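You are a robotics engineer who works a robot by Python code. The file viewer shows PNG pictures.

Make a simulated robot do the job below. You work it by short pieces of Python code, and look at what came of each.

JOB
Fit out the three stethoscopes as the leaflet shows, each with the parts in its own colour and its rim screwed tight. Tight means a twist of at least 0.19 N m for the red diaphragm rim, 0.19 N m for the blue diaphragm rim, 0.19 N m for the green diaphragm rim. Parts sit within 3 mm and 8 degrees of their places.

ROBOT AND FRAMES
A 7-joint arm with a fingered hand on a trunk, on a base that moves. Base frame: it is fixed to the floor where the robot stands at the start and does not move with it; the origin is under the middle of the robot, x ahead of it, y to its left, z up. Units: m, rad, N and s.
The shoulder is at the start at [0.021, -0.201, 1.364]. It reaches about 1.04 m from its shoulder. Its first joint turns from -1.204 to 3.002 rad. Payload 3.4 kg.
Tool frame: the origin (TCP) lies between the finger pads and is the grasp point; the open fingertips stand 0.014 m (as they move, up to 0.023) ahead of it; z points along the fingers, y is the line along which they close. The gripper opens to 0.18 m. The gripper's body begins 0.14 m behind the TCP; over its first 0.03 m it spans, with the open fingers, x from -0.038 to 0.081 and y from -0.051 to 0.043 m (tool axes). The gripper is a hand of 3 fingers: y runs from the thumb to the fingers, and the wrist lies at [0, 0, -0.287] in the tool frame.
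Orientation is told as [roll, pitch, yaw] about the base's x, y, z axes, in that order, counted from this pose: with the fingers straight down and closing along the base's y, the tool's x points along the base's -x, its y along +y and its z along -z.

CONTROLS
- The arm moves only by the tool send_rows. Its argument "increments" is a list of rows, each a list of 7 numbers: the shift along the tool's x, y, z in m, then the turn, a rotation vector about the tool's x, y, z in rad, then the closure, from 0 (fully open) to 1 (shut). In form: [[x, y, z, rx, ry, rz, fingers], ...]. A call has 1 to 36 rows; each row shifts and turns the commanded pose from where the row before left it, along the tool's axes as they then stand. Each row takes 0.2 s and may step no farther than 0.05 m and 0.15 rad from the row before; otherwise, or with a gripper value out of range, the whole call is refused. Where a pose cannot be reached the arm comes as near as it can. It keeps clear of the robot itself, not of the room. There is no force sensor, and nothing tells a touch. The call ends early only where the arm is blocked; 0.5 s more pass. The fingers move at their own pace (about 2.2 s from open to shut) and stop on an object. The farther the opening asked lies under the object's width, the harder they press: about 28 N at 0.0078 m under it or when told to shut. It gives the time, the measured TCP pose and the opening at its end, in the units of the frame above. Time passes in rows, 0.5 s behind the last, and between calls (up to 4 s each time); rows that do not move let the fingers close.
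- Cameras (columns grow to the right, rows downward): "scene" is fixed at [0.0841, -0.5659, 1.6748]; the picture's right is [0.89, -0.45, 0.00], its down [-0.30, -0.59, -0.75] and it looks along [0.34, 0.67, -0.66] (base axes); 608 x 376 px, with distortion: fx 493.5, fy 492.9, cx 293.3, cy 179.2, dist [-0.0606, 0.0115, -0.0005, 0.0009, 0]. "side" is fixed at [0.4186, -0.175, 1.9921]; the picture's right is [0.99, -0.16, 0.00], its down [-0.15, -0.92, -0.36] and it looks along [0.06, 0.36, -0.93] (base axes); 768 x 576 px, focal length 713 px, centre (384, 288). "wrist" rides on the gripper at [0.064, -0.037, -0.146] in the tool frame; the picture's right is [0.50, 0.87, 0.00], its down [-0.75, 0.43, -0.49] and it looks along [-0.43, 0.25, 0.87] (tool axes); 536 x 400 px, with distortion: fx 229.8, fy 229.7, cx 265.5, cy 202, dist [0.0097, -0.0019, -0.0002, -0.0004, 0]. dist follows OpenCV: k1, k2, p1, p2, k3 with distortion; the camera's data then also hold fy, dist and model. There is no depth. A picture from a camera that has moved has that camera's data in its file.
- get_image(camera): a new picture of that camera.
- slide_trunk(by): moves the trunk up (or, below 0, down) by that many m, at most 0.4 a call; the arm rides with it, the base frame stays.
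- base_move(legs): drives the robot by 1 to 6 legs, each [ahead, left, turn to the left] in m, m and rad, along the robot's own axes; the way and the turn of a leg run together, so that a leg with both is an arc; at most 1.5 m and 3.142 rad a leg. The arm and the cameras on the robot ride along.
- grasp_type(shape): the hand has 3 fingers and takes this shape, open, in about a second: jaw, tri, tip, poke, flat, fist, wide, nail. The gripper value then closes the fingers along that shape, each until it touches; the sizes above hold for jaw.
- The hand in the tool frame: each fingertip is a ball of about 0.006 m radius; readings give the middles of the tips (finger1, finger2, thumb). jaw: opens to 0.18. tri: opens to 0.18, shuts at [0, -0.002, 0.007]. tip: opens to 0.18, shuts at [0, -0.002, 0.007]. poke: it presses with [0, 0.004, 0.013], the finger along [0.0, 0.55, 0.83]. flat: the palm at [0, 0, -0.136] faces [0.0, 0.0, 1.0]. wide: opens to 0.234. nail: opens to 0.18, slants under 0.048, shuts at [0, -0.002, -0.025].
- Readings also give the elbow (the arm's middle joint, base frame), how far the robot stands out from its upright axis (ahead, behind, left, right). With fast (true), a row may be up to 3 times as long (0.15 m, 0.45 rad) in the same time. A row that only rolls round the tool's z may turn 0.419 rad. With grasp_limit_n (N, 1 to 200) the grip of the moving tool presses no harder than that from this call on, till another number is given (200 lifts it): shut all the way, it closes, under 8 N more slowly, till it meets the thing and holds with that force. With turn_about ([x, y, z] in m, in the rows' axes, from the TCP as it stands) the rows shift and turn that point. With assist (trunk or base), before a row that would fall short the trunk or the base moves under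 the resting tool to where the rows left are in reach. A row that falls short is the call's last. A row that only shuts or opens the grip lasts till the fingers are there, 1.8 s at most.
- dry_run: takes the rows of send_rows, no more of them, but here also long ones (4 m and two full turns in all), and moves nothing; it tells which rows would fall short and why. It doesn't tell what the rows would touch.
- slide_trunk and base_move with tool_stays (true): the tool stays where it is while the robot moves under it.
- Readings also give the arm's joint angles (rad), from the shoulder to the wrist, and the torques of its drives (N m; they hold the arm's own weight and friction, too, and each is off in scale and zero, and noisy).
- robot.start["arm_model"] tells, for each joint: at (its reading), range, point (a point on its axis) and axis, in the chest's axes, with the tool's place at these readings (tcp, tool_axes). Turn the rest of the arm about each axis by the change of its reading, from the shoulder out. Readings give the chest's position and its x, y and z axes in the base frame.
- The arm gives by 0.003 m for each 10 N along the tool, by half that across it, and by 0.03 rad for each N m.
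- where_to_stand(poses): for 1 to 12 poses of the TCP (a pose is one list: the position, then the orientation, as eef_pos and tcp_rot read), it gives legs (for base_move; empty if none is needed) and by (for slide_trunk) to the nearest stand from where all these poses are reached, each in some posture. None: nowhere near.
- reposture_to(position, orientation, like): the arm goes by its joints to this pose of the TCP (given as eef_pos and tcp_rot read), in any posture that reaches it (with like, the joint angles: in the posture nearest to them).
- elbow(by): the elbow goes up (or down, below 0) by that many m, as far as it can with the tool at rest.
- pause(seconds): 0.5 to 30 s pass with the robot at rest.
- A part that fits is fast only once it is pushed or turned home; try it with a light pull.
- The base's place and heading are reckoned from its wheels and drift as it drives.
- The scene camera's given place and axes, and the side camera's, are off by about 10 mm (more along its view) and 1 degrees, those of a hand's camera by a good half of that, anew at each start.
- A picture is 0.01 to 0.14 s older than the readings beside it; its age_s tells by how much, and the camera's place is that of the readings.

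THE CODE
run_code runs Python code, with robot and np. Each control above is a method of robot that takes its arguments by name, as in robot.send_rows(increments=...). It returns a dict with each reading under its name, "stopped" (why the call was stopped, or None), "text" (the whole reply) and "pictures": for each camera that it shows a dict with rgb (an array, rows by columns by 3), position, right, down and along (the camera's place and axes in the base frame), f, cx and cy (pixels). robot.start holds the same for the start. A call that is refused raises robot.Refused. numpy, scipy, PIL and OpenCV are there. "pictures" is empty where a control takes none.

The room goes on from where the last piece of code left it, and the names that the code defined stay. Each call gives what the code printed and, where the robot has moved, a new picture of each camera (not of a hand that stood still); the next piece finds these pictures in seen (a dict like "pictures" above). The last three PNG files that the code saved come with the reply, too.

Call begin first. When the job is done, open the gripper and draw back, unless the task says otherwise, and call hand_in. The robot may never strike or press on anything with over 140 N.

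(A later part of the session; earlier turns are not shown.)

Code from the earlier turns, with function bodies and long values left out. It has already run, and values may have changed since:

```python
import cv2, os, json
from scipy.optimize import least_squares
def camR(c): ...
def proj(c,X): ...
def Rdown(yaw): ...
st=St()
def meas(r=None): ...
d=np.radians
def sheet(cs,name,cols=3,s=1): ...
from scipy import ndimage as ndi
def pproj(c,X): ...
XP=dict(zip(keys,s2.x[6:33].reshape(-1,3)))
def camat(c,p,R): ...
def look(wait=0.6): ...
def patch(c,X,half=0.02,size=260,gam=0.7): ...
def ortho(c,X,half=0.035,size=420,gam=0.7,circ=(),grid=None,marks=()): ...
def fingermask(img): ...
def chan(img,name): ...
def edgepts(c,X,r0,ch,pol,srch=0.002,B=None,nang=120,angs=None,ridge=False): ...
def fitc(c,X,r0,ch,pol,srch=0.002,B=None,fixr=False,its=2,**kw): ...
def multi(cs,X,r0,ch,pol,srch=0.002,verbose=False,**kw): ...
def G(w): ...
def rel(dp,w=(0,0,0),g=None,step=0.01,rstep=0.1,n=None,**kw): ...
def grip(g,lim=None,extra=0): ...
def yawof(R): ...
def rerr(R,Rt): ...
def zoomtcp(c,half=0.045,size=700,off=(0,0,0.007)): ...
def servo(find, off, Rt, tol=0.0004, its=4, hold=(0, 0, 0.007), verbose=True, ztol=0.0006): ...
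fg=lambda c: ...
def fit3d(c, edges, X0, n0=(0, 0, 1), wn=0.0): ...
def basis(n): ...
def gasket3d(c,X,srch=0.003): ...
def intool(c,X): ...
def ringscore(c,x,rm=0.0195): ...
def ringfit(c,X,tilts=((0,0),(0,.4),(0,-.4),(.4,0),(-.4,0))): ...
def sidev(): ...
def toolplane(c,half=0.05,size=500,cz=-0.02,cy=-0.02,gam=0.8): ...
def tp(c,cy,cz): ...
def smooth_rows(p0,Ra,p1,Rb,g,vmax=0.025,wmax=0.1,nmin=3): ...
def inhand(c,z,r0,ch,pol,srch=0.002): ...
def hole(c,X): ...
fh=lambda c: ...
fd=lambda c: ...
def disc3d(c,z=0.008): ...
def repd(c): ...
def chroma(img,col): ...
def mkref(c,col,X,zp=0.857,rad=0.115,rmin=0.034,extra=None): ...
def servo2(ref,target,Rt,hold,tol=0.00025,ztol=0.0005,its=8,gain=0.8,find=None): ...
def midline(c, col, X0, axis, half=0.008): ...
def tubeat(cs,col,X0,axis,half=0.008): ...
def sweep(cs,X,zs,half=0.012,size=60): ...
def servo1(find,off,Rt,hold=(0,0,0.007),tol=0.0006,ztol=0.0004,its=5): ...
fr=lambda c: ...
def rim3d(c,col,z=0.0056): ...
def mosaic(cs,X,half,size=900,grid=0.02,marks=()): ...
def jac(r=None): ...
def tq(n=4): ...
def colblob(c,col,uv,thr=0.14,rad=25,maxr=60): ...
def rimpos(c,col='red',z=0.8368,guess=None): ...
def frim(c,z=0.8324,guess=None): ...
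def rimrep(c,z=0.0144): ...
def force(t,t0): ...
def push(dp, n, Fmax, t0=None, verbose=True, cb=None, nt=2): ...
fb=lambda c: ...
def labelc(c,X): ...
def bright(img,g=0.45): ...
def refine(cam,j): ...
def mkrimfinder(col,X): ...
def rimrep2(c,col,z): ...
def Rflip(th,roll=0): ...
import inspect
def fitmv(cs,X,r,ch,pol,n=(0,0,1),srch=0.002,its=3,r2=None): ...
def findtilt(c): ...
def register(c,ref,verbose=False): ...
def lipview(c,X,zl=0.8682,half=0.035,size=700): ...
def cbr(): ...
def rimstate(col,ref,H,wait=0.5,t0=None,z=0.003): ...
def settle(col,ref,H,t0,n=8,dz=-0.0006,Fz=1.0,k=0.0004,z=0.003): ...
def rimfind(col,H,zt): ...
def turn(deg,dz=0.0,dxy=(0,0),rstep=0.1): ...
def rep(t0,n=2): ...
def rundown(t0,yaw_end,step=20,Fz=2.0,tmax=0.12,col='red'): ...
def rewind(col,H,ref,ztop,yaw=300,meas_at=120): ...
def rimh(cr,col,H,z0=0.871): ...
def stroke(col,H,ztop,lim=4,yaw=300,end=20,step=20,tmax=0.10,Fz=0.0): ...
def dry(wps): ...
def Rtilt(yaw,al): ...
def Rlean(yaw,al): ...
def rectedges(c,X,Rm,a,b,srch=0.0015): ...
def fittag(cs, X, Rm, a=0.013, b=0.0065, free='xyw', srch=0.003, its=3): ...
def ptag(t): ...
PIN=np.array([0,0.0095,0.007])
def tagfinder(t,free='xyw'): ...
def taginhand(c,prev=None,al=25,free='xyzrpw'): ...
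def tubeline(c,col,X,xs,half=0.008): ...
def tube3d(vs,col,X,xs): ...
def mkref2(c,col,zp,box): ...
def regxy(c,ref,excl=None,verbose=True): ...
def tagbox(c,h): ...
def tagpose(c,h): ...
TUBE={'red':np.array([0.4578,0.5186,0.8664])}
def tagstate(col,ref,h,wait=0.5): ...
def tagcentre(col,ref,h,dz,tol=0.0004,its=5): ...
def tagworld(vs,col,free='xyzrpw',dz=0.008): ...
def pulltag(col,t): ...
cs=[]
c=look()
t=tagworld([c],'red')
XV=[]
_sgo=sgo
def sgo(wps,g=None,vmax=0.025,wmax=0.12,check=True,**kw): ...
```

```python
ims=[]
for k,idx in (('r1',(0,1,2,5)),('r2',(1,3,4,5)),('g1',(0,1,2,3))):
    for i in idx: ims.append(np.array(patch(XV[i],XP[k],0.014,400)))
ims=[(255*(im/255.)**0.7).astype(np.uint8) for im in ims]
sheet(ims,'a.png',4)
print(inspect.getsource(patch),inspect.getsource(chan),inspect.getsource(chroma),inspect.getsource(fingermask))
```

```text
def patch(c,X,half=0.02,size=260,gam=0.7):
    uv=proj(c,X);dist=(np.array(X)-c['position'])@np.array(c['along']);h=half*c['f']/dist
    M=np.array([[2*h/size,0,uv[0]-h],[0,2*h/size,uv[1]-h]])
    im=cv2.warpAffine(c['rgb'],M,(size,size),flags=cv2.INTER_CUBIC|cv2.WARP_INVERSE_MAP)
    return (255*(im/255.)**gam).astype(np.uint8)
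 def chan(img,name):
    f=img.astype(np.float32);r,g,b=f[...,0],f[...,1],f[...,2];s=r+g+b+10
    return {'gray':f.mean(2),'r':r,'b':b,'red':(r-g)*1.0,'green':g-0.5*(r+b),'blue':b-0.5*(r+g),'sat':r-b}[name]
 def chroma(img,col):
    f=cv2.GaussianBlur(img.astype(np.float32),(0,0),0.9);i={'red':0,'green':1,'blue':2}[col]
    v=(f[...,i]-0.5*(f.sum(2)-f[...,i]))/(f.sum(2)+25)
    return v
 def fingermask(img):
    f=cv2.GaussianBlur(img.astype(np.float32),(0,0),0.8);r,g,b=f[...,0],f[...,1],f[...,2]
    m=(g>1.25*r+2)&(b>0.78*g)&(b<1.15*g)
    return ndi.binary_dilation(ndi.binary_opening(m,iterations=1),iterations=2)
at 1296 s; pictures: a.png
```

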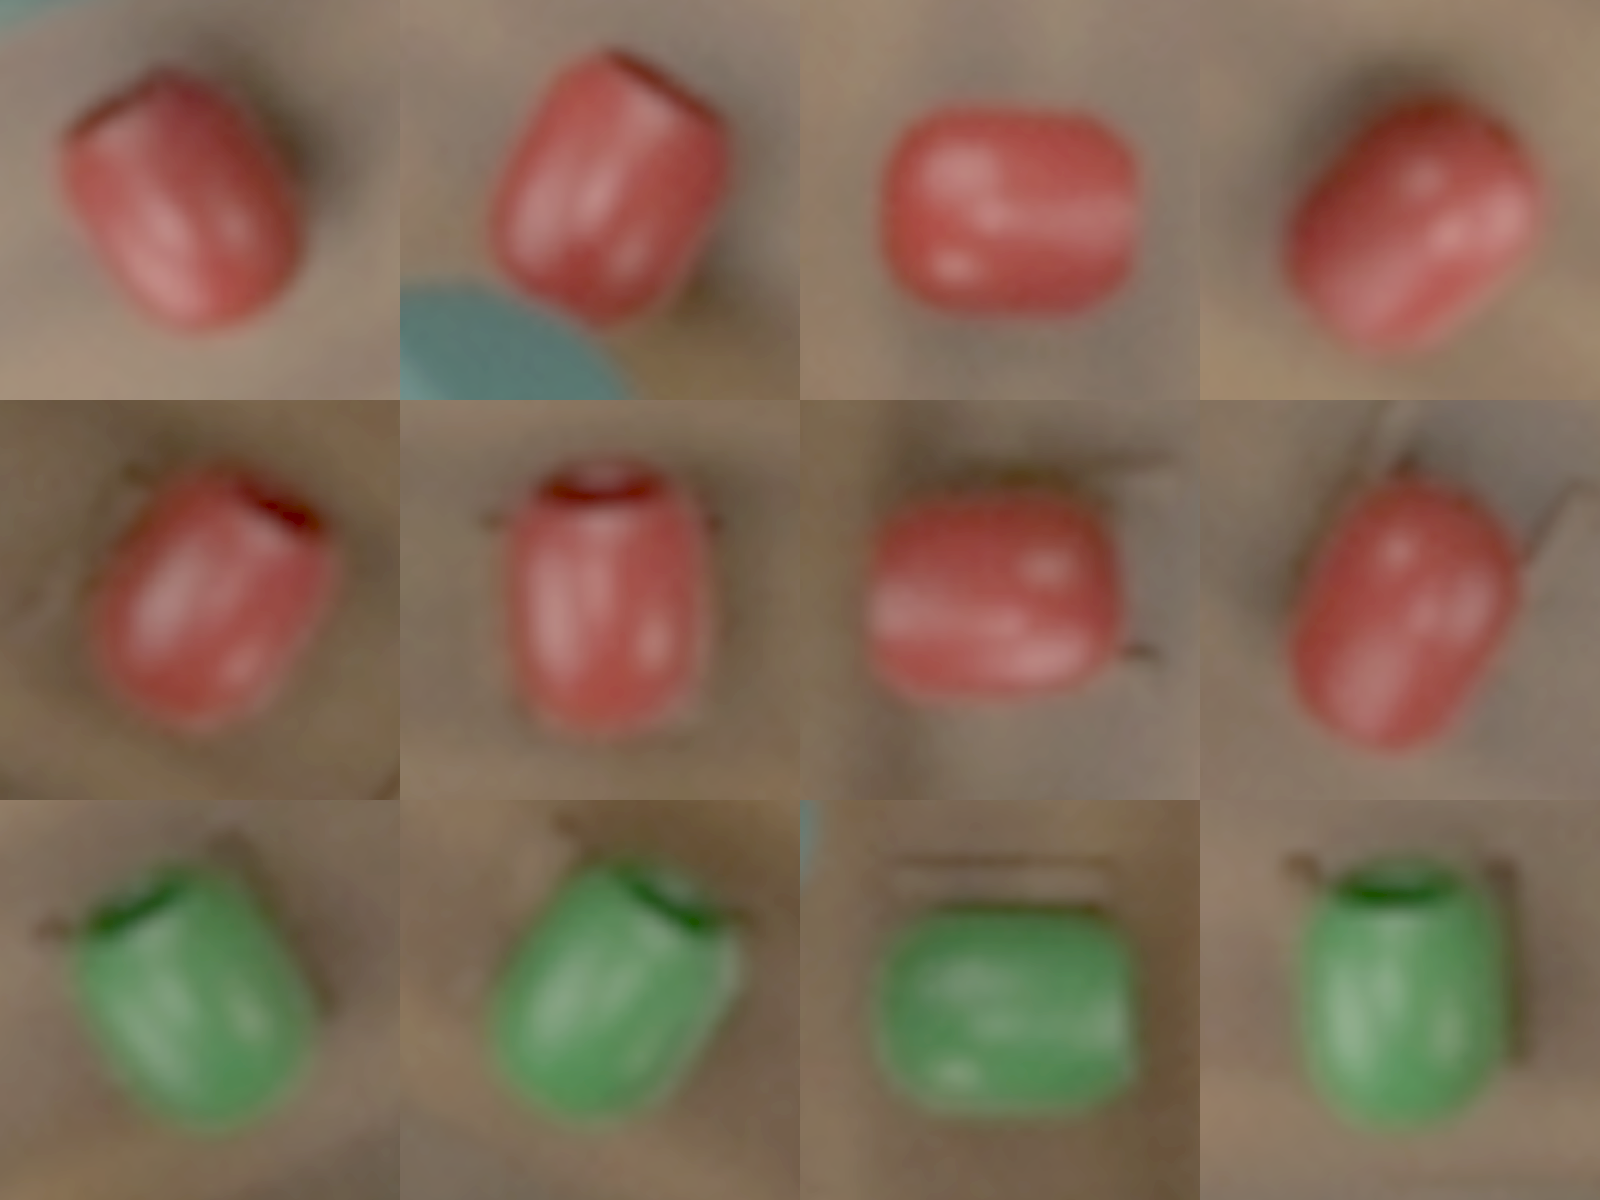

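```python
from scipy.spatial import ConvexHull
PROF=dict(s=np.array([-8.7,-8.0,-6.5,-4.5,-1.5,2,5,7.3,8.7])*1e-3,r=np.array([2.0,4.0,5.7,6.6,7.0,6.9,6.5,5.7,4.6])*1e-3)
_an=np.linspace(0,2*np.pi,36,endpoint=False)
def tippts(X,ax,prof=None):
    prof=prof or PROF;u=np.cross([0,0,1.],ax);u/=np.linalg.norm(u);v=np.cross(ax,u)
    ring=np.cos(_an)[:,None]*u+np.sin(_an)[:,None]*v
    return (X+prof['s'][:,None,None]*ax+prof['r'][:,None,None]*ring[None]).reshape(-1,3)
def tiphull(c,X,ax,prof=None):
    return ConvexHull(pproj((c['position'],camR(c)),tippts(X,ax,prof))).equations
def chroma2(img,col):
    f=cv2.GaussianBlur(img.astype(np.float32),(0,0),0.6);r,g,b=f[...,0],f[...,1],f[...,2]
    return {'red':r-1.35*g,'green':g-np.maximum(r,b)*1.0,'blue':b-np.maximum(r,g)}[col]/(f.sum(2)+40)
def tipedges(c,col,X,ax,srch=3.0,excl=None):
    eq=tiphull(c,X,ax);u0=proj(c,X);I=chroma2(c['rgb'],col);fm=fingermask(c['rgb']).astype(np.float32)
    a=np.linspace(0,2*np.pi,48,endpoint=False);U=np.c_[np.cos(a),np.sin(a)]
    den=U@eq[:,:2].T;tt=np.where(den>1e-6,-(eq[:,:2]@u0+eq[:,2])/np.maximum(den,1e-6),1e9).min(1)
    rs=np.arange(-srch-1,srch+1,0.1);uv=u0+U[:,None]*(tt[:,None]+rs)[...,None]
    V=ndi.map_coordinates(I,[uv[...,1],uv[...,0]],order=3,mode='nearest');F=ndi.map_coordinates(fm,[uv[...,1],uv[...,0]],order=0,cval=1)
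    Gd=-ndi.gaussian_filter1d(V,5,axis=1,order=1);j=Gd[:,10:-10].argmax(1)+10;ii=np.arange(len(a));stg=Gd[ii,j]
    ok=(F[ii,j]==0)&(j>10)&(j<len(rs)-11)&(stg>0.35*np.median(stg))&(stg>0.001)
    return uv[ii,j][ok]
def axv(yaw,pit=0): return np.array([np.cos(yaw)*np.cos(pit),np.sin(yaw)*np.cos(pit),np.sin(pit)])
def fittip(vs,col,X,yaw,pit=0.0,free='xyw',its=3,srch=3.5):
    x0=np.r_[X,yaw,pit];wt=np.array([0 if k in free else 1 for k in 'xyzwp'])*np.array([3e4,3e4,3e4,300,300]);x=x0.copy()
    for it in range(its):
        E=[(c,tipedges(c,col,x[:3],axv(*x[3:]),srch if it==0 else 1.8)) for c in vs];E=[(c,uv) for c,uv in E if len(uv)>=12]
        if not E: return None
        def f(x):
            out=[]
            for c,uv in E:
                eq=tiphull(c,x[:3],axv(*x[3:]));out.append((uv@eq[:,:2].T+eq[:,2]).max(1))
            return np.r_[np.concatenate(out),wt*(x-x0)]
        s=least_squares(f,x,loss='soft_l1',f_scale=0.3,x_scale=[1e-3]*3+[.1,.1],diff_step=None);x=s.x
    return dict(X=x[:3],yaw=x[3],pit=x[4],res=np.sqrt(np.mean(s.fun[:-5]**2)),n=len(s.fun)-5,E=E)
def ptip(a,k=''): print(k,a['X'].round(4),'yaw %.1f pit %.1f res %.2f n %d'%(np.degrees(a['yaw']),np.degrees(a['pit']),a['res'],a['n']))
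COL={'r':'red','g':'green','b':'blue'}
TP={}
def goodviews(k,vs):
    o=[]
    for c in vs:
        uv=proj(c,XP[k])
        if 25<uv[0]<510 and 25<uv[1]<375 and not ndi.binary_dilation(fingermask(c['rgb']),iterations=4)[int(uv[1]),int(uv[0])]: o.append(c)
    return o
for rnd in range(2):
    data=[]
    for k in ('r1','r2','b1','b2','g1','g2'):
        y0=d(35) if k=='g2' else 0
        fs=[]
        for c in goodviews(k,XV):
            a=fittip([c],COL[k[0]],np.r_[XP[k][:2],0.8345],y0)
            if a and a['n']>40: fs.append(a);data.append((c,a))
        TP[k]=fittip([a['E'][0][0] for a in fs],COL[k[0]],np.r_[XP[k][:2],0.8345],y0,free='xyzw')
        if rnd: ptip(TP[k],k);print('    yaws',[round(np.degrees(a['yaw']),1) for a in fs],'res',[round(a['res'],2) for a in fs])
    def f(x):
        pr=dict(s=PROF['s']*(1+x[-1]),r=PROF['r']+x[:-1]*1e-3);out=[]
        for c,a in data:
            eq=tiphull(c,a['X'],axv(a['yaw']),pr);uv=a['E'][0][1];out.append((uv@eq[:,:2].T+eq[:,2]).max(1))
        return np.r_[np.concatenate(out),x[:-1]*1.0]
    s=least_squares(f,np.zeros(10),loss='soft_l1',f_scale=0.3,diff_step=None)
    PROF=dict(s=PROF['s']*(1+s.x[-1]),r=PROF['r']+s.x[:-1]*1e-3);print(PROF,np.std(s.fun))
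```

```text
{'s': array([-0.009 , -0.0082, -0.0067, -0.0046, -0.0015,  0.0021,  0.0052,  0.0075,  0.009 ]), 'r': array([0.0008, 0.0036, 0.0056, 0.0067, 0.0071, 0.007 , 0.0067, 0.0056, 0.0038])} 0.4188993779704573
r1 [0.3888 0.0483 0.8358] yaw -6.1 pit 0.0 res 0.72 n 192
    yaws [np.float64(-9.3), np.float64(-6.6), np.float64(-3.3), np.float64(-5.7)] res [np.float64(0.35), np.float64(0.45), np.float64(0.49), np.float64(0.38)]
r2 [ 0.3583 -0.035   0.8345] yaw 2.8 pit 0.0 res 0.49 n 239
    yaws [np.float64(1.8), np.float64(10.8), np.float64(-0.1), np.float64(-1.4), np.float64(1.6)] res [np.float64(0.28), np.float64(0.34), np.float64(0.44), np.float64(0.31), np.float64(0.3)]
b1 [0.4068 0.0164 0.8353] yaw -10.0 pit 0.0 res 0.61 n 192
    yaws [np.float64(-14.4), np.float64(-9.2), np.float64(-7.0), np.float64(-8.5)] res [np.float64(0.38), np.float64(0.32), np.float64(0.28), np.float64(0.26)]
b2 [ 0.3723 -0.102   0.8348] yaw -4.8 pit -0.0 res 0.75 n 188
    yaws [np.float64(-7.5), np.float64(-3.0), np.float64(-3.4), np.float64(-7.5)] res [np.float64(0.77), np.float64(0.26), np.float64(0.86), np.float64(0.68)]
g1 [ 0.3544 -0.0033  0.8351] yaw -2.2 pit 0.0 res 0.52 n 240
    yaws [np.float64(-2.5), np.float64(-3.2), np.float64(2.5), np.float64(-5.6), np.float64(-10.8)] res [np.float64(0.4), np.float64(0.45), np.float64(0.15), np.float64(0.4), np.float64(0.44)]
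g2 [ 0.3995 -0.0516  0.8347] yaw 31.8 pit 0.0 res 0.57 n 239
    yaws [np.float64(32.1), np.float64(25.7), np.float64(31.0), np.float64(32.6), np.float64(26.2)] res [np.float64(0.31), np.float64(0.16), np.float64(0.26), np.float64(0.29), np.float64(0.35)]
{'s': array([-0.009 , -0.0083, -0.0067, -0.0047, -0.0016,  0.0021,  0.0052,  0.0076,  0.009 ]), 'r': array([0.0006, 0.0035, 0.0055, 0.0067, 0.0071, 0.007 , 0.0067, 0.0056, 0.0036])} 0.4140005715209172
at 1296 s; pictures: none, as the robot has not moved
```

```python
def tipfinder(k,free='xyw'):
    def f(c):
        a=fittip([c],COL[k[0]],np.r_[TP[k]['X'][:2],0.8346],TP[k]['yaw'],free=free);assert a and a['n']>24 and a['res']<0.7,a and (a['n'],a['res']);ptip(a,'  '+k);return a['X']
    return f
def tipapproach(k,dl=0.0,w=0.025):
    yw=150+np.degrees(TP[k]['yaw'])+dl;Rt=Rdown(d(yw));ax=axv(TP[k]['yaw'])
    X=np.r_[TP[k]['X'][:2],0.8346]
    p,R=meas()
    sgo([(np.r_[X[:2],0.875],Rt)],wmax=0.14)
    grip(G(w),lim=5)
    c,e=servo1(tipfinder(k),-0.0009*ax+np.array([0,0,0.016]),Rt,hold=(0,0,0.007),tol=0.0006,ztol=0.0012,its=4)
    c,e=servo1(tipfinder(k),-0.0009*ax+np.array([0,0,0.0045]),Rt,hold=(0,0,0.007),tol=0.0005,ztol=0.001,its=4)
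    hit,t0,F=push([0,0,-0.0008],8,0.8)
    if hit: rel([0,0,0.0005])
    c=look();X=tipfinder(k)(c);print('in tool',(intool(c,X)*1000).round(1))
    return c
sgo([(np.array([0.39,-0.01,0.88]),Rdown(d(70)))],wmax=0.14)
c=tipapproach('b1')
sheet([np.array(zoomtcp(c,0.045,700))],'a.png',1)
```

```text
b1 [0.4056 0.016  0.8346] yaw -13.6 pit -0.0 res 0.43 n 48
servo err mm [ -1.2   -0.23 -17.96] rot [-0.004   0.     -0.0009]
  b1 [0.4072 0.0163 0.8346] yaw -9.8 pit -0.0 res 0.48 n 48
servo err mm [-0.01 -0.46  0.73] rot [-0.0022 -0.0006 -0.0014]
  b1 [0.4072 0.0162 0.8346] yaw -9.8 pit -0.0 res 0.45 n 48
servo err mm [ -0.04  -0.5  -10.77] rot [-0.0022 -0.0005 -0.0014]
  b1 [0.4062 0.0164 0.8346] yaw -10.4 pit -0.0 res 0.69 n 48
servo err mm [-0.41  0.89 -1.05] rot [-0.0029  0.0003 -0.0003]
Traceback (most recent call last):
  File "code134", line 12, in tipapproach
    c,e=servo1(tipfinder(k),-0.0009*ax+np.array([0,0,0.0045]),Rt,hold=(0,0,0.007),tol=0.0005,ztol=0.001,its=4)
        ~~~~~~^^^^^^^^^^^^^^^^^^^^^^^^^^^^^^^^^^^^^^^^^^^^^^^^^^^^^^^^^^^^^^^^^^^^^^^^^^^^^^^^^^^^^^^^^^^^^^^^
  File "code51", line 3, in servo1
    def servo1(find,off,Rt,hold=(0,0,0.007),tol=0.0006,ztol=0.0004,its=5): return servo2(None,off,Rt,hold,tol,ztol,its,find=find)
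                                                                                  ~~~~~~^^^^^^^^^^^^^^^^^^^^^^^^^^^^^^^^^^^^^^^^^
  File "code47", line 29, in servo2
    T=np.array(target) if find is None else find(c)+np.array(target)
                                            ~~~~^^^
  File "code134", line 3, in f
    a=fittip([c],COL[k[0]],np.r_[TP[k]['X'][:2],0.8346],TP[k]['yaw'],free=free);assert a and a['n']>24 and a['res']<0.7,a and (a['n'],a['res']);ptip(a,'  '+k);return a['X']
                                                                                       ^^^^^^^^^^^^^^^^^^^^^^^^^^^^^^^^
AssertionError: (48, np.float64(0.7645451852881148))
at 1309 s; pictures: scene, wrist, side
```

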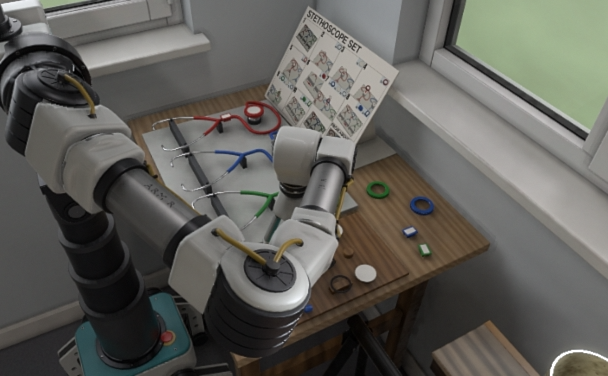

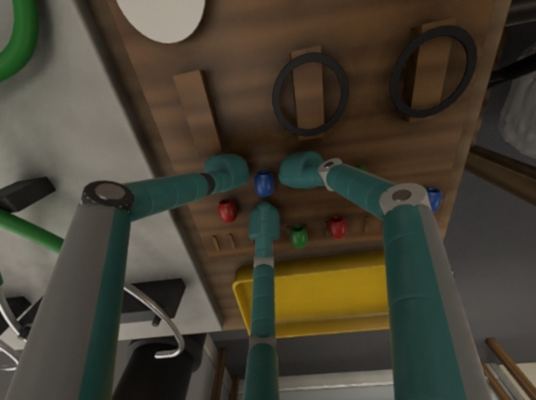

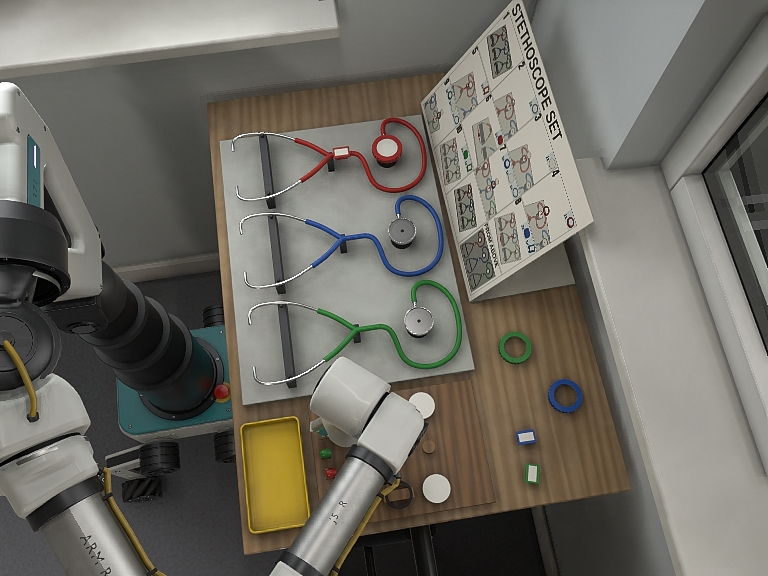

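```python
def tipdraw(c,a,half=0.022,size=600):
    uv0=proj(c,a['X']);dist=(a['X']-c['position'])@np.array(c['along']);h=half*c['f']/dist
    im=np.ascontiguousarray(patch(c,a['X'],half,size));tf=lambda uv:((uv-uv0+h)*size/(2*h))
    P=tf(pproj((c['position'],camR(c)),tippts(a['X'],axv(a['yaw'],a['pit']))))
    cv2.polylines(im,[cv2.convexHull(P.astype(np.int32))],True,(255,255,0),1)
    cv2.polylines(im,[P[-36:].astype(np.int32)],True,(255,255,0),1)
    for cc,uv in a['E']:
        if cc is c:
            for p in tf(uv): cv2.circle(im,tuple(p.astype(int)),2,(255,0,255),-1)
    return im
c=look()
ims=[]
for fr in ('xyw','xywp','xyzwp'):
    a=fittip([c],'blue',np.r_[TP['b1']['X'][:2],0.8346],TP['b1']['yaw'],free=fr);ptip(a,fr);ims.append(tipdraw(c,a))
sheet(ims,'a.png',3)
```

```text
xyw [0.4062 0.016  0.8346] yaw -10.5 pit -0.0 res 0.73 n 48
xywp [0.4062 0.016  0.8346] yaw -11.2 pit -35.5 res 0.67 n 48
xyzwp [0.4098 0.0151 0.8427] yaw -10.1 pit -4.3 res 0.19 n 48
at 1310 s; pictures: scene, wrist, side, a.png
```

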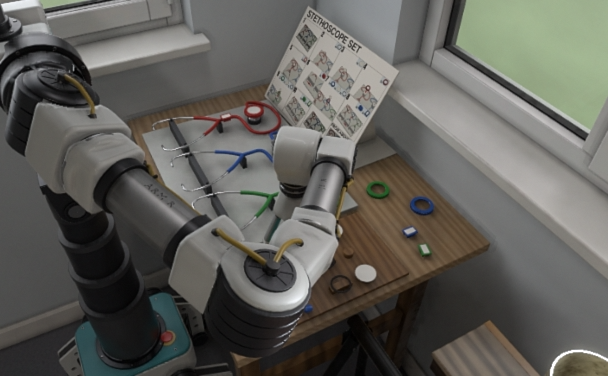

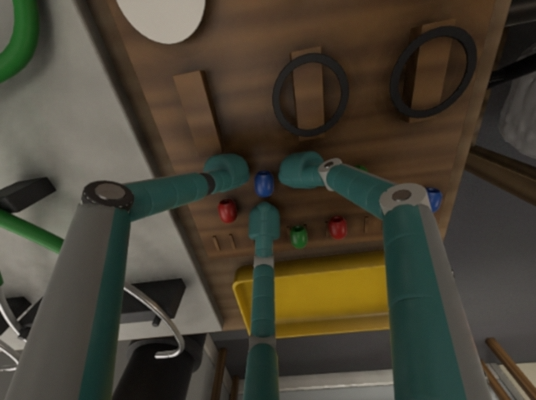

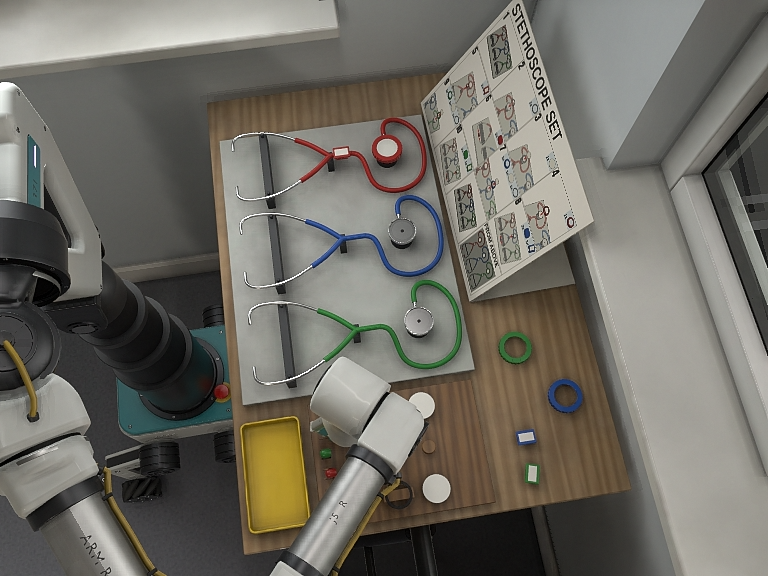

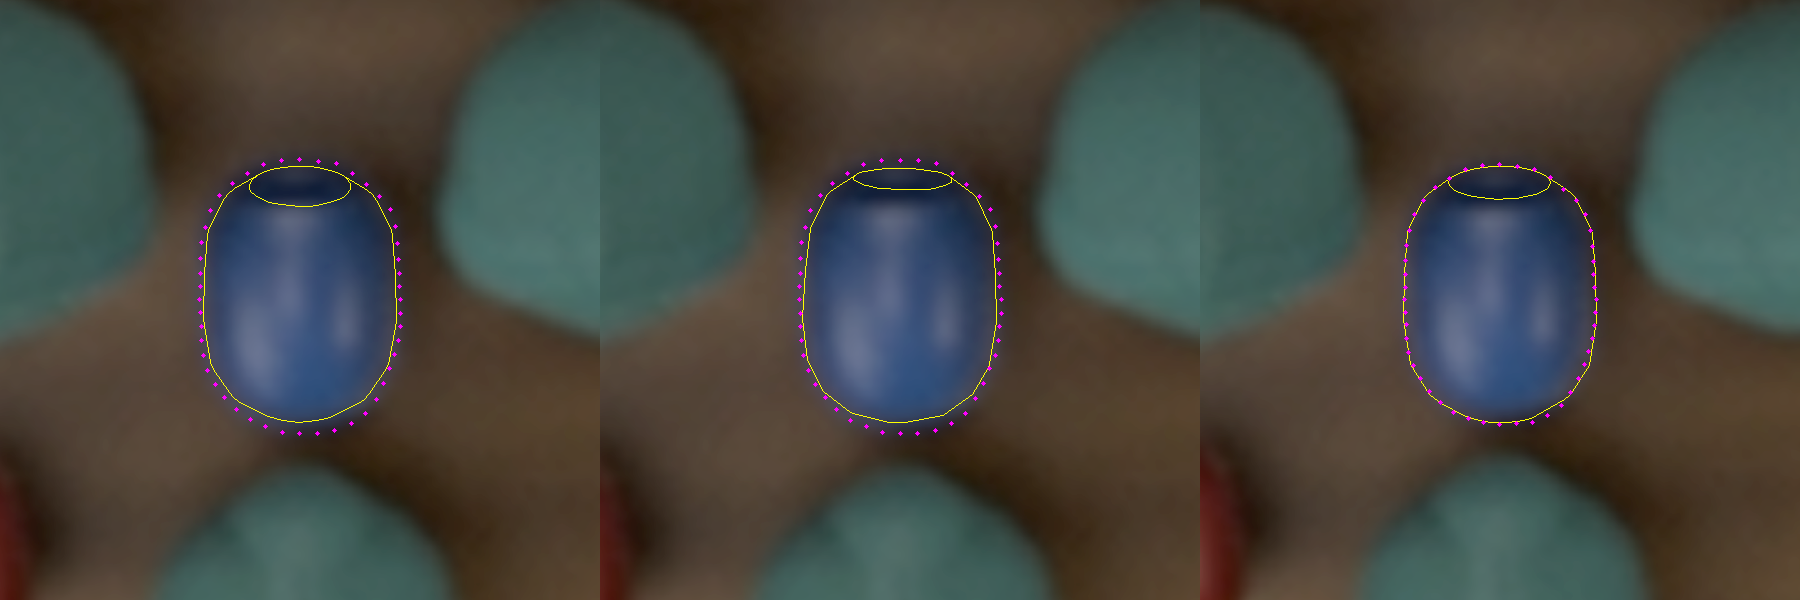

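```python
def fittip(vs,col,X,yaw,pit=0.0,free='xyw',its=3,srch=3.5):
    x0=np.r_[X,yaw,pit,0];wt=np.r_[np.array([0 if k in free else 1 for k in 'xyzwp'])*np.array([3e4,3e4,3e4,300,300]),0.5];x=x0.copy()
    for it in range(its):
        E=[(c,tipedges(c,col,x[:3],axv(*x[3:5]),srch if it==0 else 2.2)) for c in vs];E=[(c,uv) for c,uv in E if len(uv)>=12]
        if not E: return None
        def f(x):
            out=[]
            for c,uv in E:
                eq=tiphull(c,x[:3],axv(*x[3:5]));out.append((uv@eq[:,:2].T+eq[:,2]).max(1)-x[5])
            return np.r_[np.concatenate(out),wt*(x-x0)]
        s=least_squares(f,x,loss='soft_l1',f_scale=0.3,x_scale=[1e-3]*3+[.1,.1,1]);x=s.x
    return dict(X=x[:3],yaw=x[3],pit=x[4],res=np.sqrt(np.mean(s.fun[:-6]**2)),n=len(s.fun)-6,E=E,b=x[5])
def ptip(a,k=''): print(k,a['X'].round(4),'yaw %.1f pit %.1f res %.2f n %d bias %.2f'%(np.degrees(a['yaw']),np.degrees(a['pit']),a['res'],a['n'],a['b']))
def tipdown(k,Rt):
    ax=axv(TP[k]['yaw'])
    c,e=servo1(tipfinder(k),-0.0009*ax+np.array([0,0,0.004]),Rt,hold=(0,0,0.007),tol=0.0005,ztol=0.001,its=4)
    hit,t0,F=push([0,0,-0.0008],8,0.8)
    if hit: rel([0,0,0.0005])
    c=look();X=tipfinder(k)(c);print('in tool',(intool(c,X)*1000).round(1));return c
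RN=Rdown(d(150))
def tipinhand(c,col,z=0.0078,prev=None):
    # virtual frame: tool at origin with yaw 150 -> mouth along +x, z up
    ct=camat(c,np.zeros(3),RN);a=fittip([ct],col,np.array([0.0009,0,-z]) if prev is None else prev['X'],0.0 if prev is None else prev['yaw'])
    if a is None or a['n']<15: print('TIP NOT FOUND');raise RuntimeError('lost')
    a['ct']=ct;print('t %.0f in hand (mouth +x) mm'%st.r['t'],(a['X']*1000).round(1),'yaw %.1f res %.2f n %d bias %.2f'%(np.degrees(a['yaw']),a['res'],a['n'],a['b']),'R',(np.linalg.norm(c['tips'][:,:2],axis=1)*1000).round(1));hs.append(a);return a
k='b1';Rt=Rdown(d(150+np.degrees(TP[k]['yaw'])))
c=tipdown(k,Rt)
hs=[]
a=tipinhand(c,'blue')
grip(1.0,lim=1.5,extra=2)
a=tipinhand(look(),'blue')
rel([0,0,0.003],step=0.001)
a=tipinhand(look(),'blue');a=tipinhand(look(2),'blue')
sheet([tipdraw(a['ct'],a,size=450) for a in hs],'a.png',4)
```

```text
b1 [0.406  0.0161 0.8346] yaw -10.1 pit -0.0 res 0.28 n 48 bias 0.65
servo err mm [-0.96 -0.02 -0.78] rot [-0.0039 -0.0005 -0.001 ]
  b1 [0.4065 0.0162 0.8346] yaw -10.9 pit -0.0 res 0.26 n 48 bias 0.65
servo err mm [ 0.83 -0.57  0.03] rot [-0.0032 -0.0002 -0.0004]
  b1 [0.406  0.0169 0.8346] yaw -10.8 pit -0.0 res 0.26 n 48 bias 0.67
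servo err mm [-0.48  0.04  0.7 ] rot [-0.0038 -0.0009 -0.0009]
0 P [0.4052 0.0175 0.8449] F [ 0.  -0.  -0.1] t7 0.12 
1 P [0.4056 0.0154 0.8436] F [ 0.   0.1 -0.3] t7 0.13 
2 P [0.404  0.017  0.8441] F [ 0.  -0.   0.1] t7 0.15 
3 P [0.404  0.017  0.8441] F [ 0.  -0.  -0.2] t7 0.14 
4 P [0.4049 0.0165 0.8418] F [-0.6 -0.6  3. ] t7 0.12 
  b1 [0.4058 0.0162 0.8346] yaw -11.3 pit -0.0 res 0.22 n 48 bias 0.68
in tool [0.6 0.1 7.4]
t 1322 in hand (mouth +x) mm [ 0.3 -0.4 -7.8] yaw -1.3 res 0.22 n 48 bias 0.71 R [19.1 18.7 19.1]
t 1324 in hand (mouth +x) mm [ 0.5 -1.6 -7.8] yaw -2.3 res 0.30 n 21 bias 0.86 R [15.  13.1 12.3]
t 1326 in hand (mouth +x) mm [ 0.6 -1.8 -7.8] yaw 0.8 res 0.32 n 20 bias 0.93 R [15.  13.1 12.3]
t 1328 in hand (mouth +x) mm [ 0.5 -1.8 -7.8] yaw 1.5 res 0.27 n 19 bias 0.96 R [15.  13.1 12.3]
at 1328 s; pictures: scene, wrist, side, a.png
```

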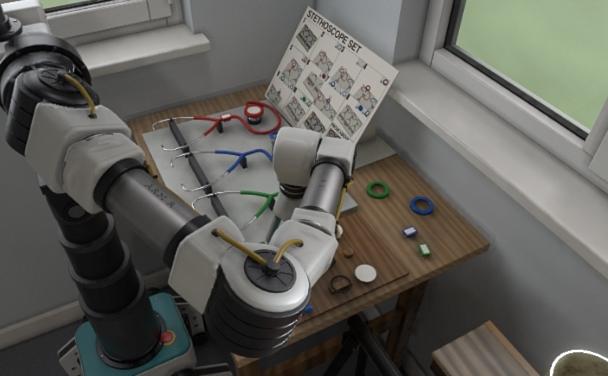

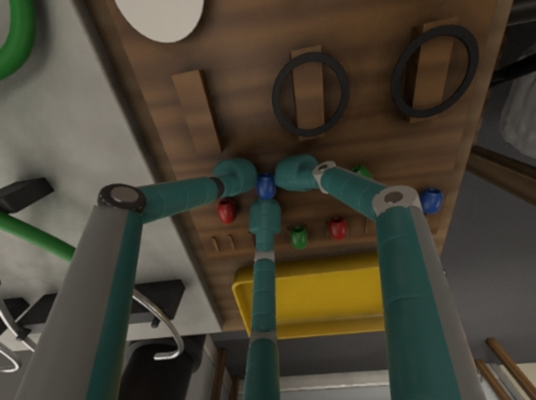

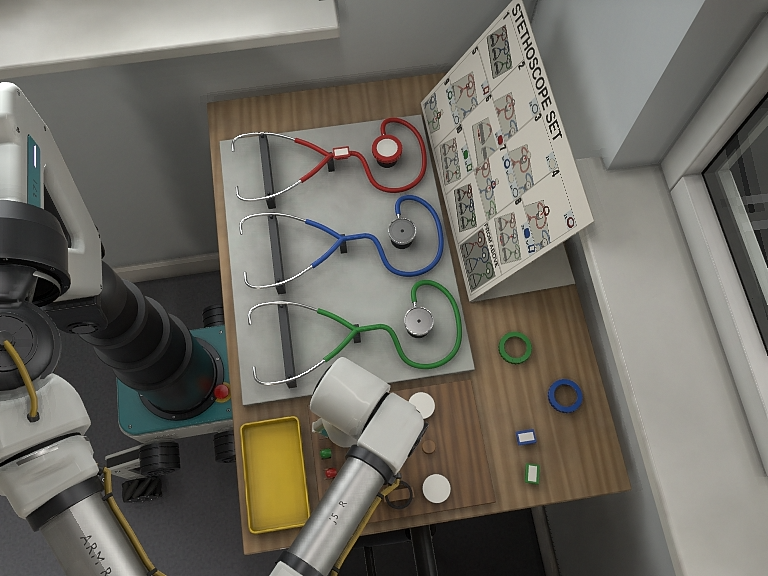

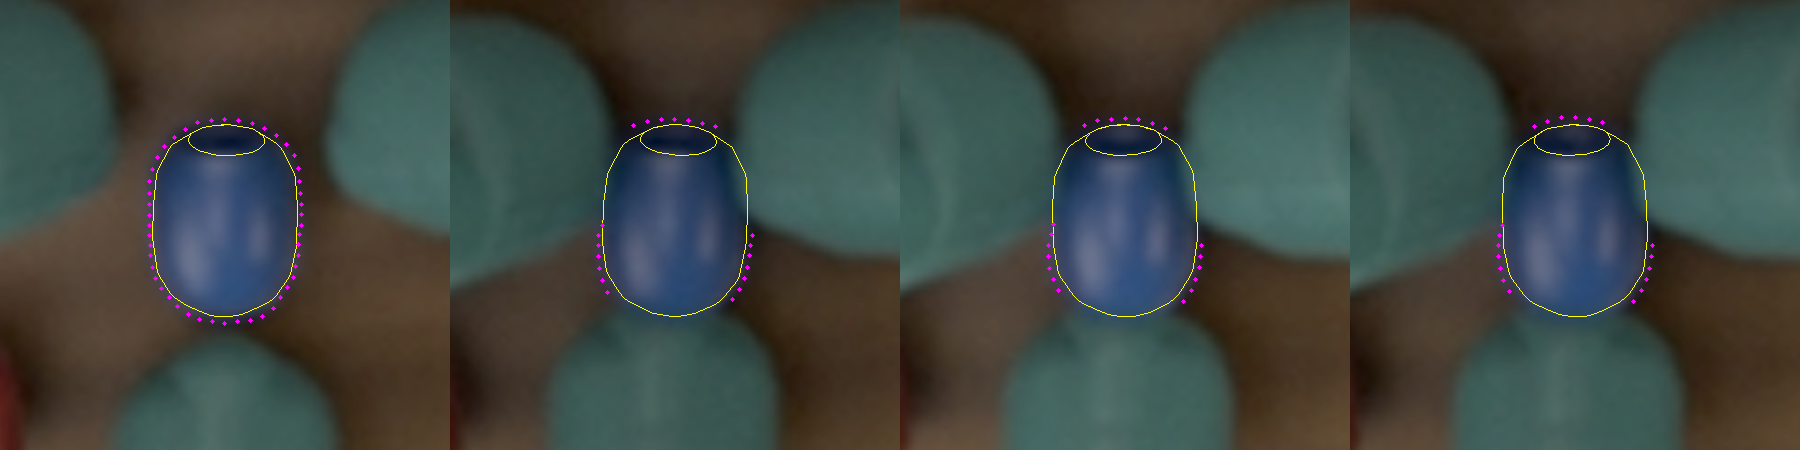

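```python
rel([0.0055,-0.012,0],step=0.002)
a=tipinhand(look(),'blue')
hit,t0,F=push([0,0,-0.0007],6,0.6)
if hit: rel([0,0,0.0004])
grip(G(0.025),extra=1)
rel([0,0,0.012],step=0.002)
c=look();a=fittip([c],'blue',np.array([0.412,0.003,0.8346]),d(-10));ptip(a,'b1');TP['b1']=a
rel([0,0,0.015],step=0.004)
def tipapproach(k,dl=0.0,w=0.025):
    yw=150+np.degrees(TP[k]['yaw'])+dl;Rt=Rdown(d(yw));ax=axv(TP[k]['yaw'])
    X=np.r_[TP[k]['X'][:2],0.8346]
    sgo([(np.r_[X[:2],0.872],Rt)],wmax=0.14)
    grip(G(w),lim=5)
    c,e=servo1(tipfinder(k),-0.0009*ax+np.array([0,0,0.016]),Rt,hold=(0,0,0.007),tol=0.0008,ztol=0.0015,its=4)
    return Rt
Rt=tipapproach('r1')
c=look()
sheet([np.array(zoomtcp(c,0.06,700))],'a.png',1)
```

```text
t 1330 in hand (mouth +x) mm [ 0.8 -1.6 -7.8] yaw 0.7 res 0.34 n 21 bias 0.81 R [15.1 13.1 12.3]
0 P [0.4101 0.0036 0.8436] F [-0.   0.   0.4] t7 0.11 
1 P [0.4101 0.0032 0.8434] F [ 0.   0.2 -0.4] t7 0.17 
2 P [0.4112 0.0038 0.8433] F [ 0.   0.1 -0. ] t7 0.15 
3 P [0.4112 0.0037 0.8434] F [-0.   0.1 -0.1] t7 0.12 
4 P [0.4108 0.0042 0.8431] F [-0.2 -0.7  2.6] t7 0.15 
b1 [0.411  0.0035 0.8346] yaw -10.8 pit -0.0 res 0.25 n 48 bias 0.46
  r1 [0.3882 0.049  0.8346] yaw -5.1 pit -0.0 res 0.32 n 48 bias -0.40
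servo err mm [ -3.02   0.44 -13.25] rot [ 0.0035  0.0035 -0.0002]
  r1 [0.3888 0.0491 0.8346] yaw -8.3 pit -0.0 res 0.37 n 48 bias -0.37
servo err mm [0.52 0.2  1.07] rot [ 0.0036  0.004  -0.0002]
at 1349 s; pictures: scene, wrist, side, a.png
```

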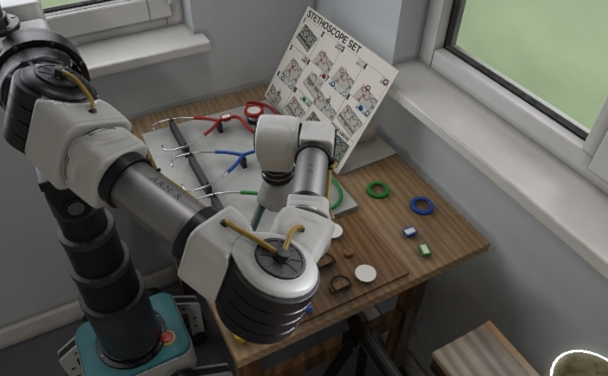

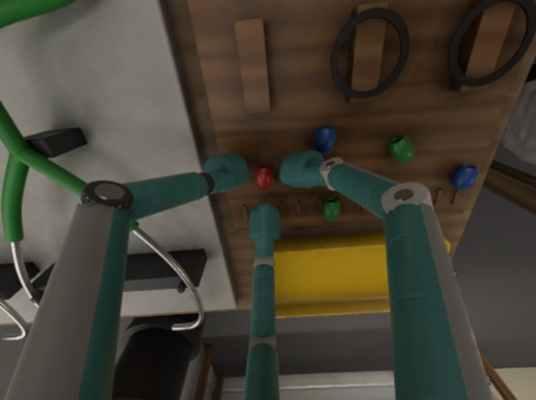

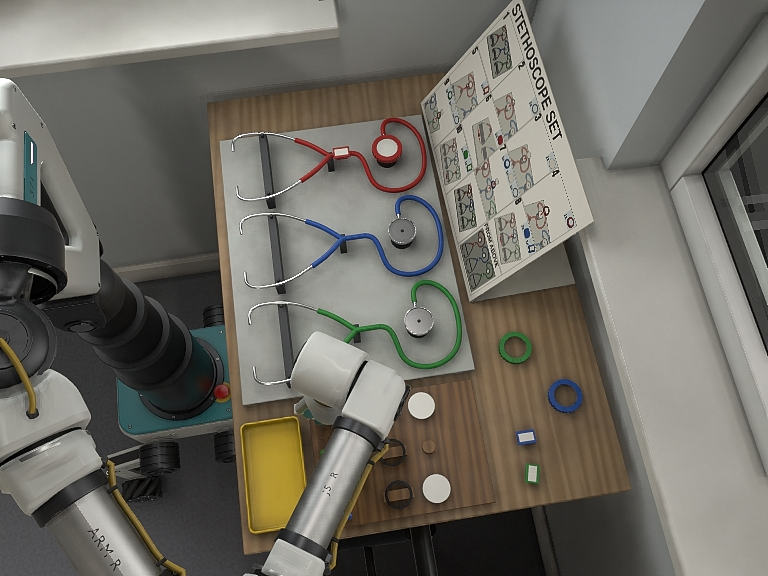

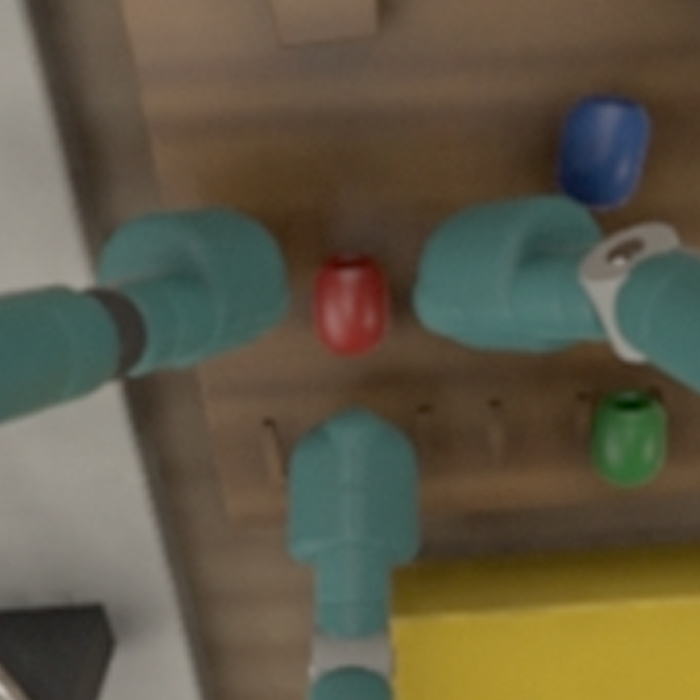

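```python
def tipgrab(k,Rt):
    col=COL[k[0]]
    c=tipdown(k,Rt);print('TCP z',c['P'][2])
    hs.clear()
    a=tipinhand(c,col)
    grip(1.0,lim=1.5,extra=2)
    a=tipinhand(look(),col)
    rel([0,0,0.004],step=0.001)
    a=tipinhand(look(),col);a=tipinhand(look(1.5),col)
    sheet([tipdraw(a['ct'],a,size=450) for a in hs],'a.png',4)
    return a
a=tipgrab('r1',Rt)
```

```text
r1 [0.3888 0.0491 0.8346] yaw -7.1 pit -0.0 res 0.34 n 48 bias -0.38
servo err mm [  0.47   0.27 -10.98] rot [ 0.0036  0.0041 -0.0002]
  r1 [0.3884 0.0488 0.8346] yaw -5.9 pit -0.0 res 0.50 n 48 bias -0.34
servo err mm [ 0.08 -0.04 -1.05] rot [ 0.0039  0.0035 -0.0005]
  r1 [0.3882 0.0483 0.8346] yaw -5.8 pit -0.0 res 0.69 n 48 bias -0.27
servo err mm [-0.67 -0.29 -1.  ] rot [ 0.004   0.0036 -0.0004]
Traceback (most recent call last):
  File "code136", line 16, in tipdown
    c,e=servo1(tipfinder(k),-0.0009*ax+np.array([0,0,0.004]),Rt,hold=(0,0,0.007),tol=0.0005,ztol=0.001,its=4)
        ~~~~~~^^^^^^^^^^^^^^^^^^^^^^^^^^^^^^^^^^^^^^^^^^^^^^^^^^^^^^^^^^^^^^^^^^^^^^^^^^^^^^^^^^^^^^^^^^^^^^^
  File "code51", line 3, in servo1
    def servo1(find,off,Rt,hold=(0,0,0.007),tol=0.0006,ztol=0.0004,its=5): return servo2(None,off,Rt,hold,tol,ztol,its,find=find)
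                                                                                  ~~~~~~^^^^^^^^^^^^^^^^^^^^^^^^^^^^^^^^^^^^^^^^^
  File "code47", line 29, in servo2
    T=np.array(target) if find is None else find(c)+np.array(target)
                                            ~~~~^^^
  File "code134", line 3, in f
    a=fittip([c],COL[k[0]],np.r_[TP[k]['X'][:2],0.8346],TP[k]['yaw'],free=free);assert a and a['n']>24 and a['res']<0.7,a and (a['n'],a['res']);ptip(a,'  '+k);return a['X']
                                                                                       ^^^^^^^^^^^^^^^^^^^^^^^^^^^^^^^^
AssertionError: (48, np.float64(0.7121492917766933))
at 1353 s; pictures: scene, wrist, side
```

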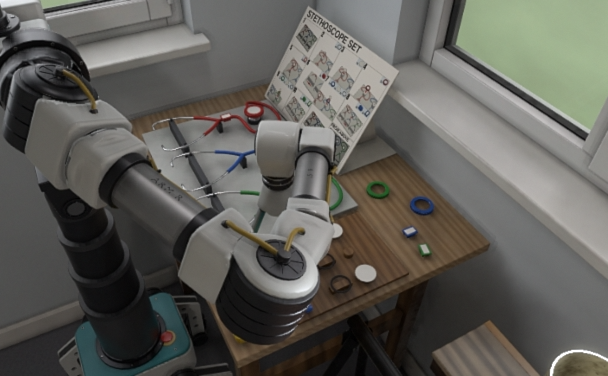

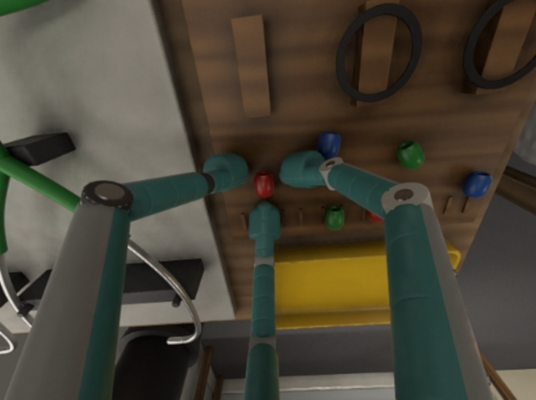

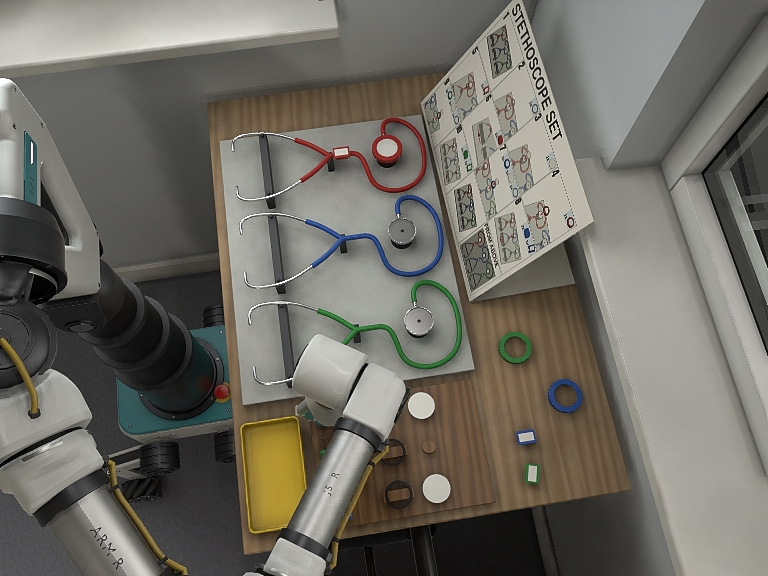

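```python
c=look()
a=fittip([c],'red',np.r_[TP['r1']['X'][:2],0.8346],TP['r1']['yaw']);ptip(a)
im1=tipdraw(c,a)
I=chroma2(c['rgb'],'red');cc=dict(c);cc['rgb']=np.repeat(np.clip((I+0.1)*500,0,255).astype(np.uint8)[...,None],3,2)
sheet([im1,patch(cc,a['X'],0.022,600,gam=1)],'a.png',2)
```

```text
[0.3879 0.0488 0.8346] yaw -4.8 pit -0.0 res 0.75 n 48 bias -0.24
at 1353 s; pictures: scene, wrist, side, a.png
```

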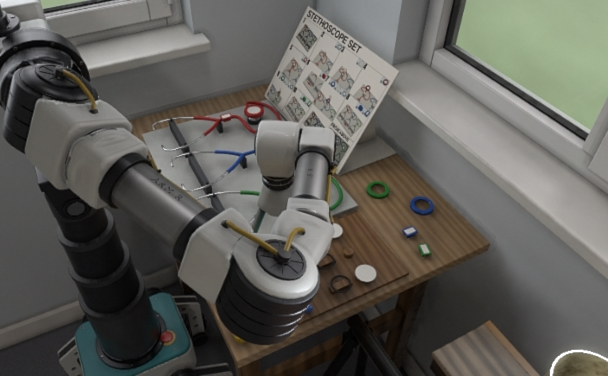

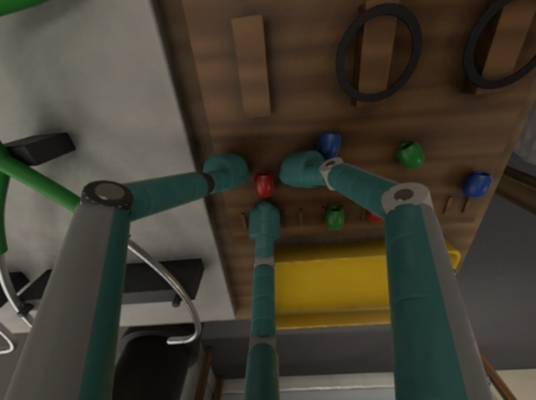

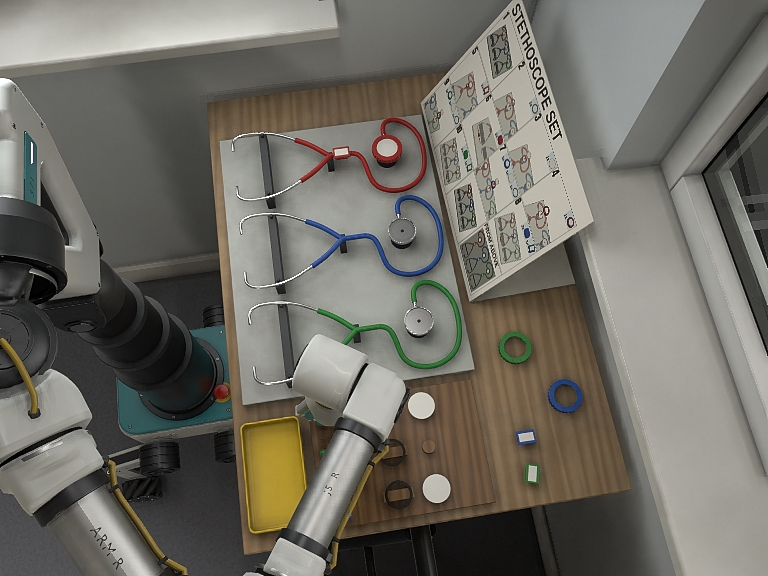

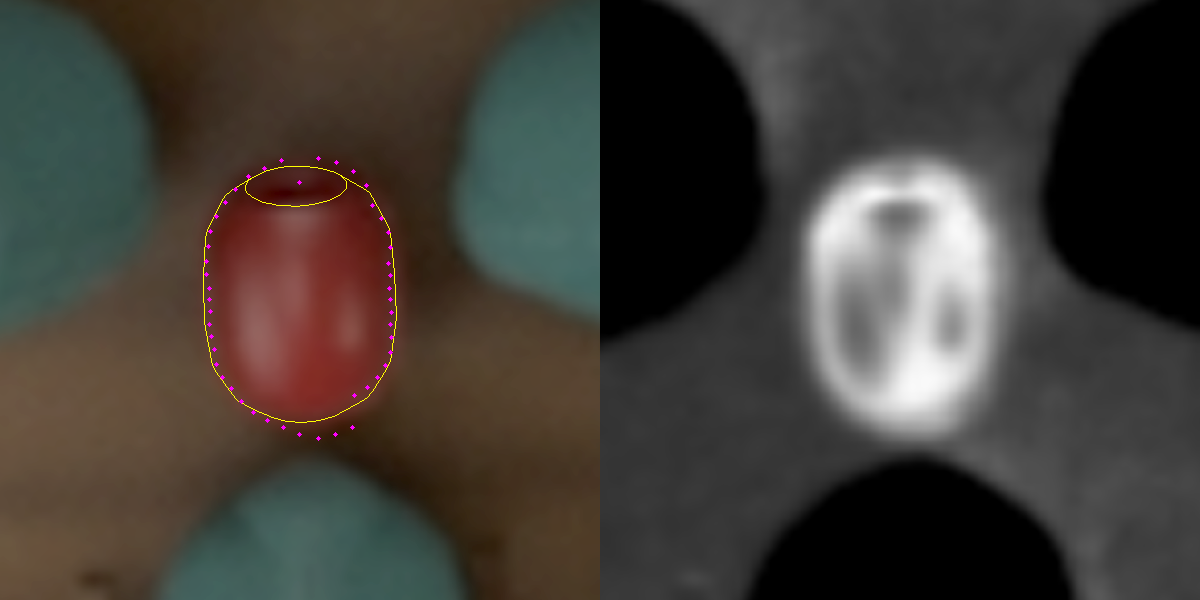

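```python
def tipfinder(k,free='xyw'):
    def f(c):
        a=fittip([c],COL[k[0]],np.r_[TP[k]['X'][:2],0.8346],TP[k]['yaw'],free=free);assert a and a['n']>24 and a['res']<1.2,a and (a['n'],a['res']);ptip(a,'  '+k);return a['X']
    return f
a=tipgrab('r1',Rt)
```

```text
r1 [0.3878 0.0488 0.8346] yaw -5.3 pit -0.0 res 0.76 n 48 bias -0.24
servo err mm [-0.74  0.33  0.22] rot [0.0038 0.0039 0.0006]
  r1 [0.3893 0.0488 0.8346] yaw -5.4 pit -0.0 res 0.57 n 48 bias -0.27
servo err mm [0.37 0.37 0.84] rot [0.0037 0.0045 0.0009]
  r1 [0.3881 0.0495 0.8346] yaw -5.4 pit -0.0 res 0.58 n 48 bias -0.26
servo err mm [-0.58  0.09 -0.97] rot [0.0041 0.0043 0.0002]
  r1 [0.3876 0.0489 0.8346] yaw -6.2 pit -0.0 res 0.57 n 48 bias -0.25
servo err mm [ 0.04  0.26 -0.4 ] rot [0.0038 0.0049 0.0002]
0 P [0.3863 0.0489 0.8461] F [-0.  -0.1  0. ] t7 0.13 
1 P [0.3876 0.0493 0.8433] F [-0.  -0.1 -0.1] t7 0.14 
2 P [0.387  0.0491 0.8419] F [-0.   0.1 -0.2] t7 0.13 
3 P [0.387  0.0492 0.8419] F [ 0. -0. -0.] t7 0.15 
4 P [0.3867 0.0496 0.843 ] F [-0.4  0.6  3. ] t7 0.15 
  r1 [0.3883 0.0489 0.8346] yaw -5.6 pit -0.0 res 0.73 n 47 bias -0.20
in tool [ 1.7 -0.2  8.2]
TCP z 0.8427636096395822
t 1366 in hand (mouth +x) mm [ 1.7 -0.7 -7.8] yaw 0.5 res 0.76 n 48 bias -0.20 R [19.6 19.  19.4]
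t 1368 in hand (mouth +x) mm [ 1.7 -1.4 -7.8] yaw -0.7 res 0.77 n 32 bias -0.50 R [14.  12.  12.4]
t 1370 in hand (mouth +x) mm [ 1.8 -1.6 -7.8] yaw -4.5 res 0.85 n 32 bias -0.49 R [14.6 12.  12.4]
t 1372 in hand (mouth +x) mm [ 1.7 -1.6 -7.8] yaw -5.2 res 0.84 n 35 bias -0.51 R [14.6 12.  12.4]
at 1372 s; pictures: scene, wrist, side, a.png
```

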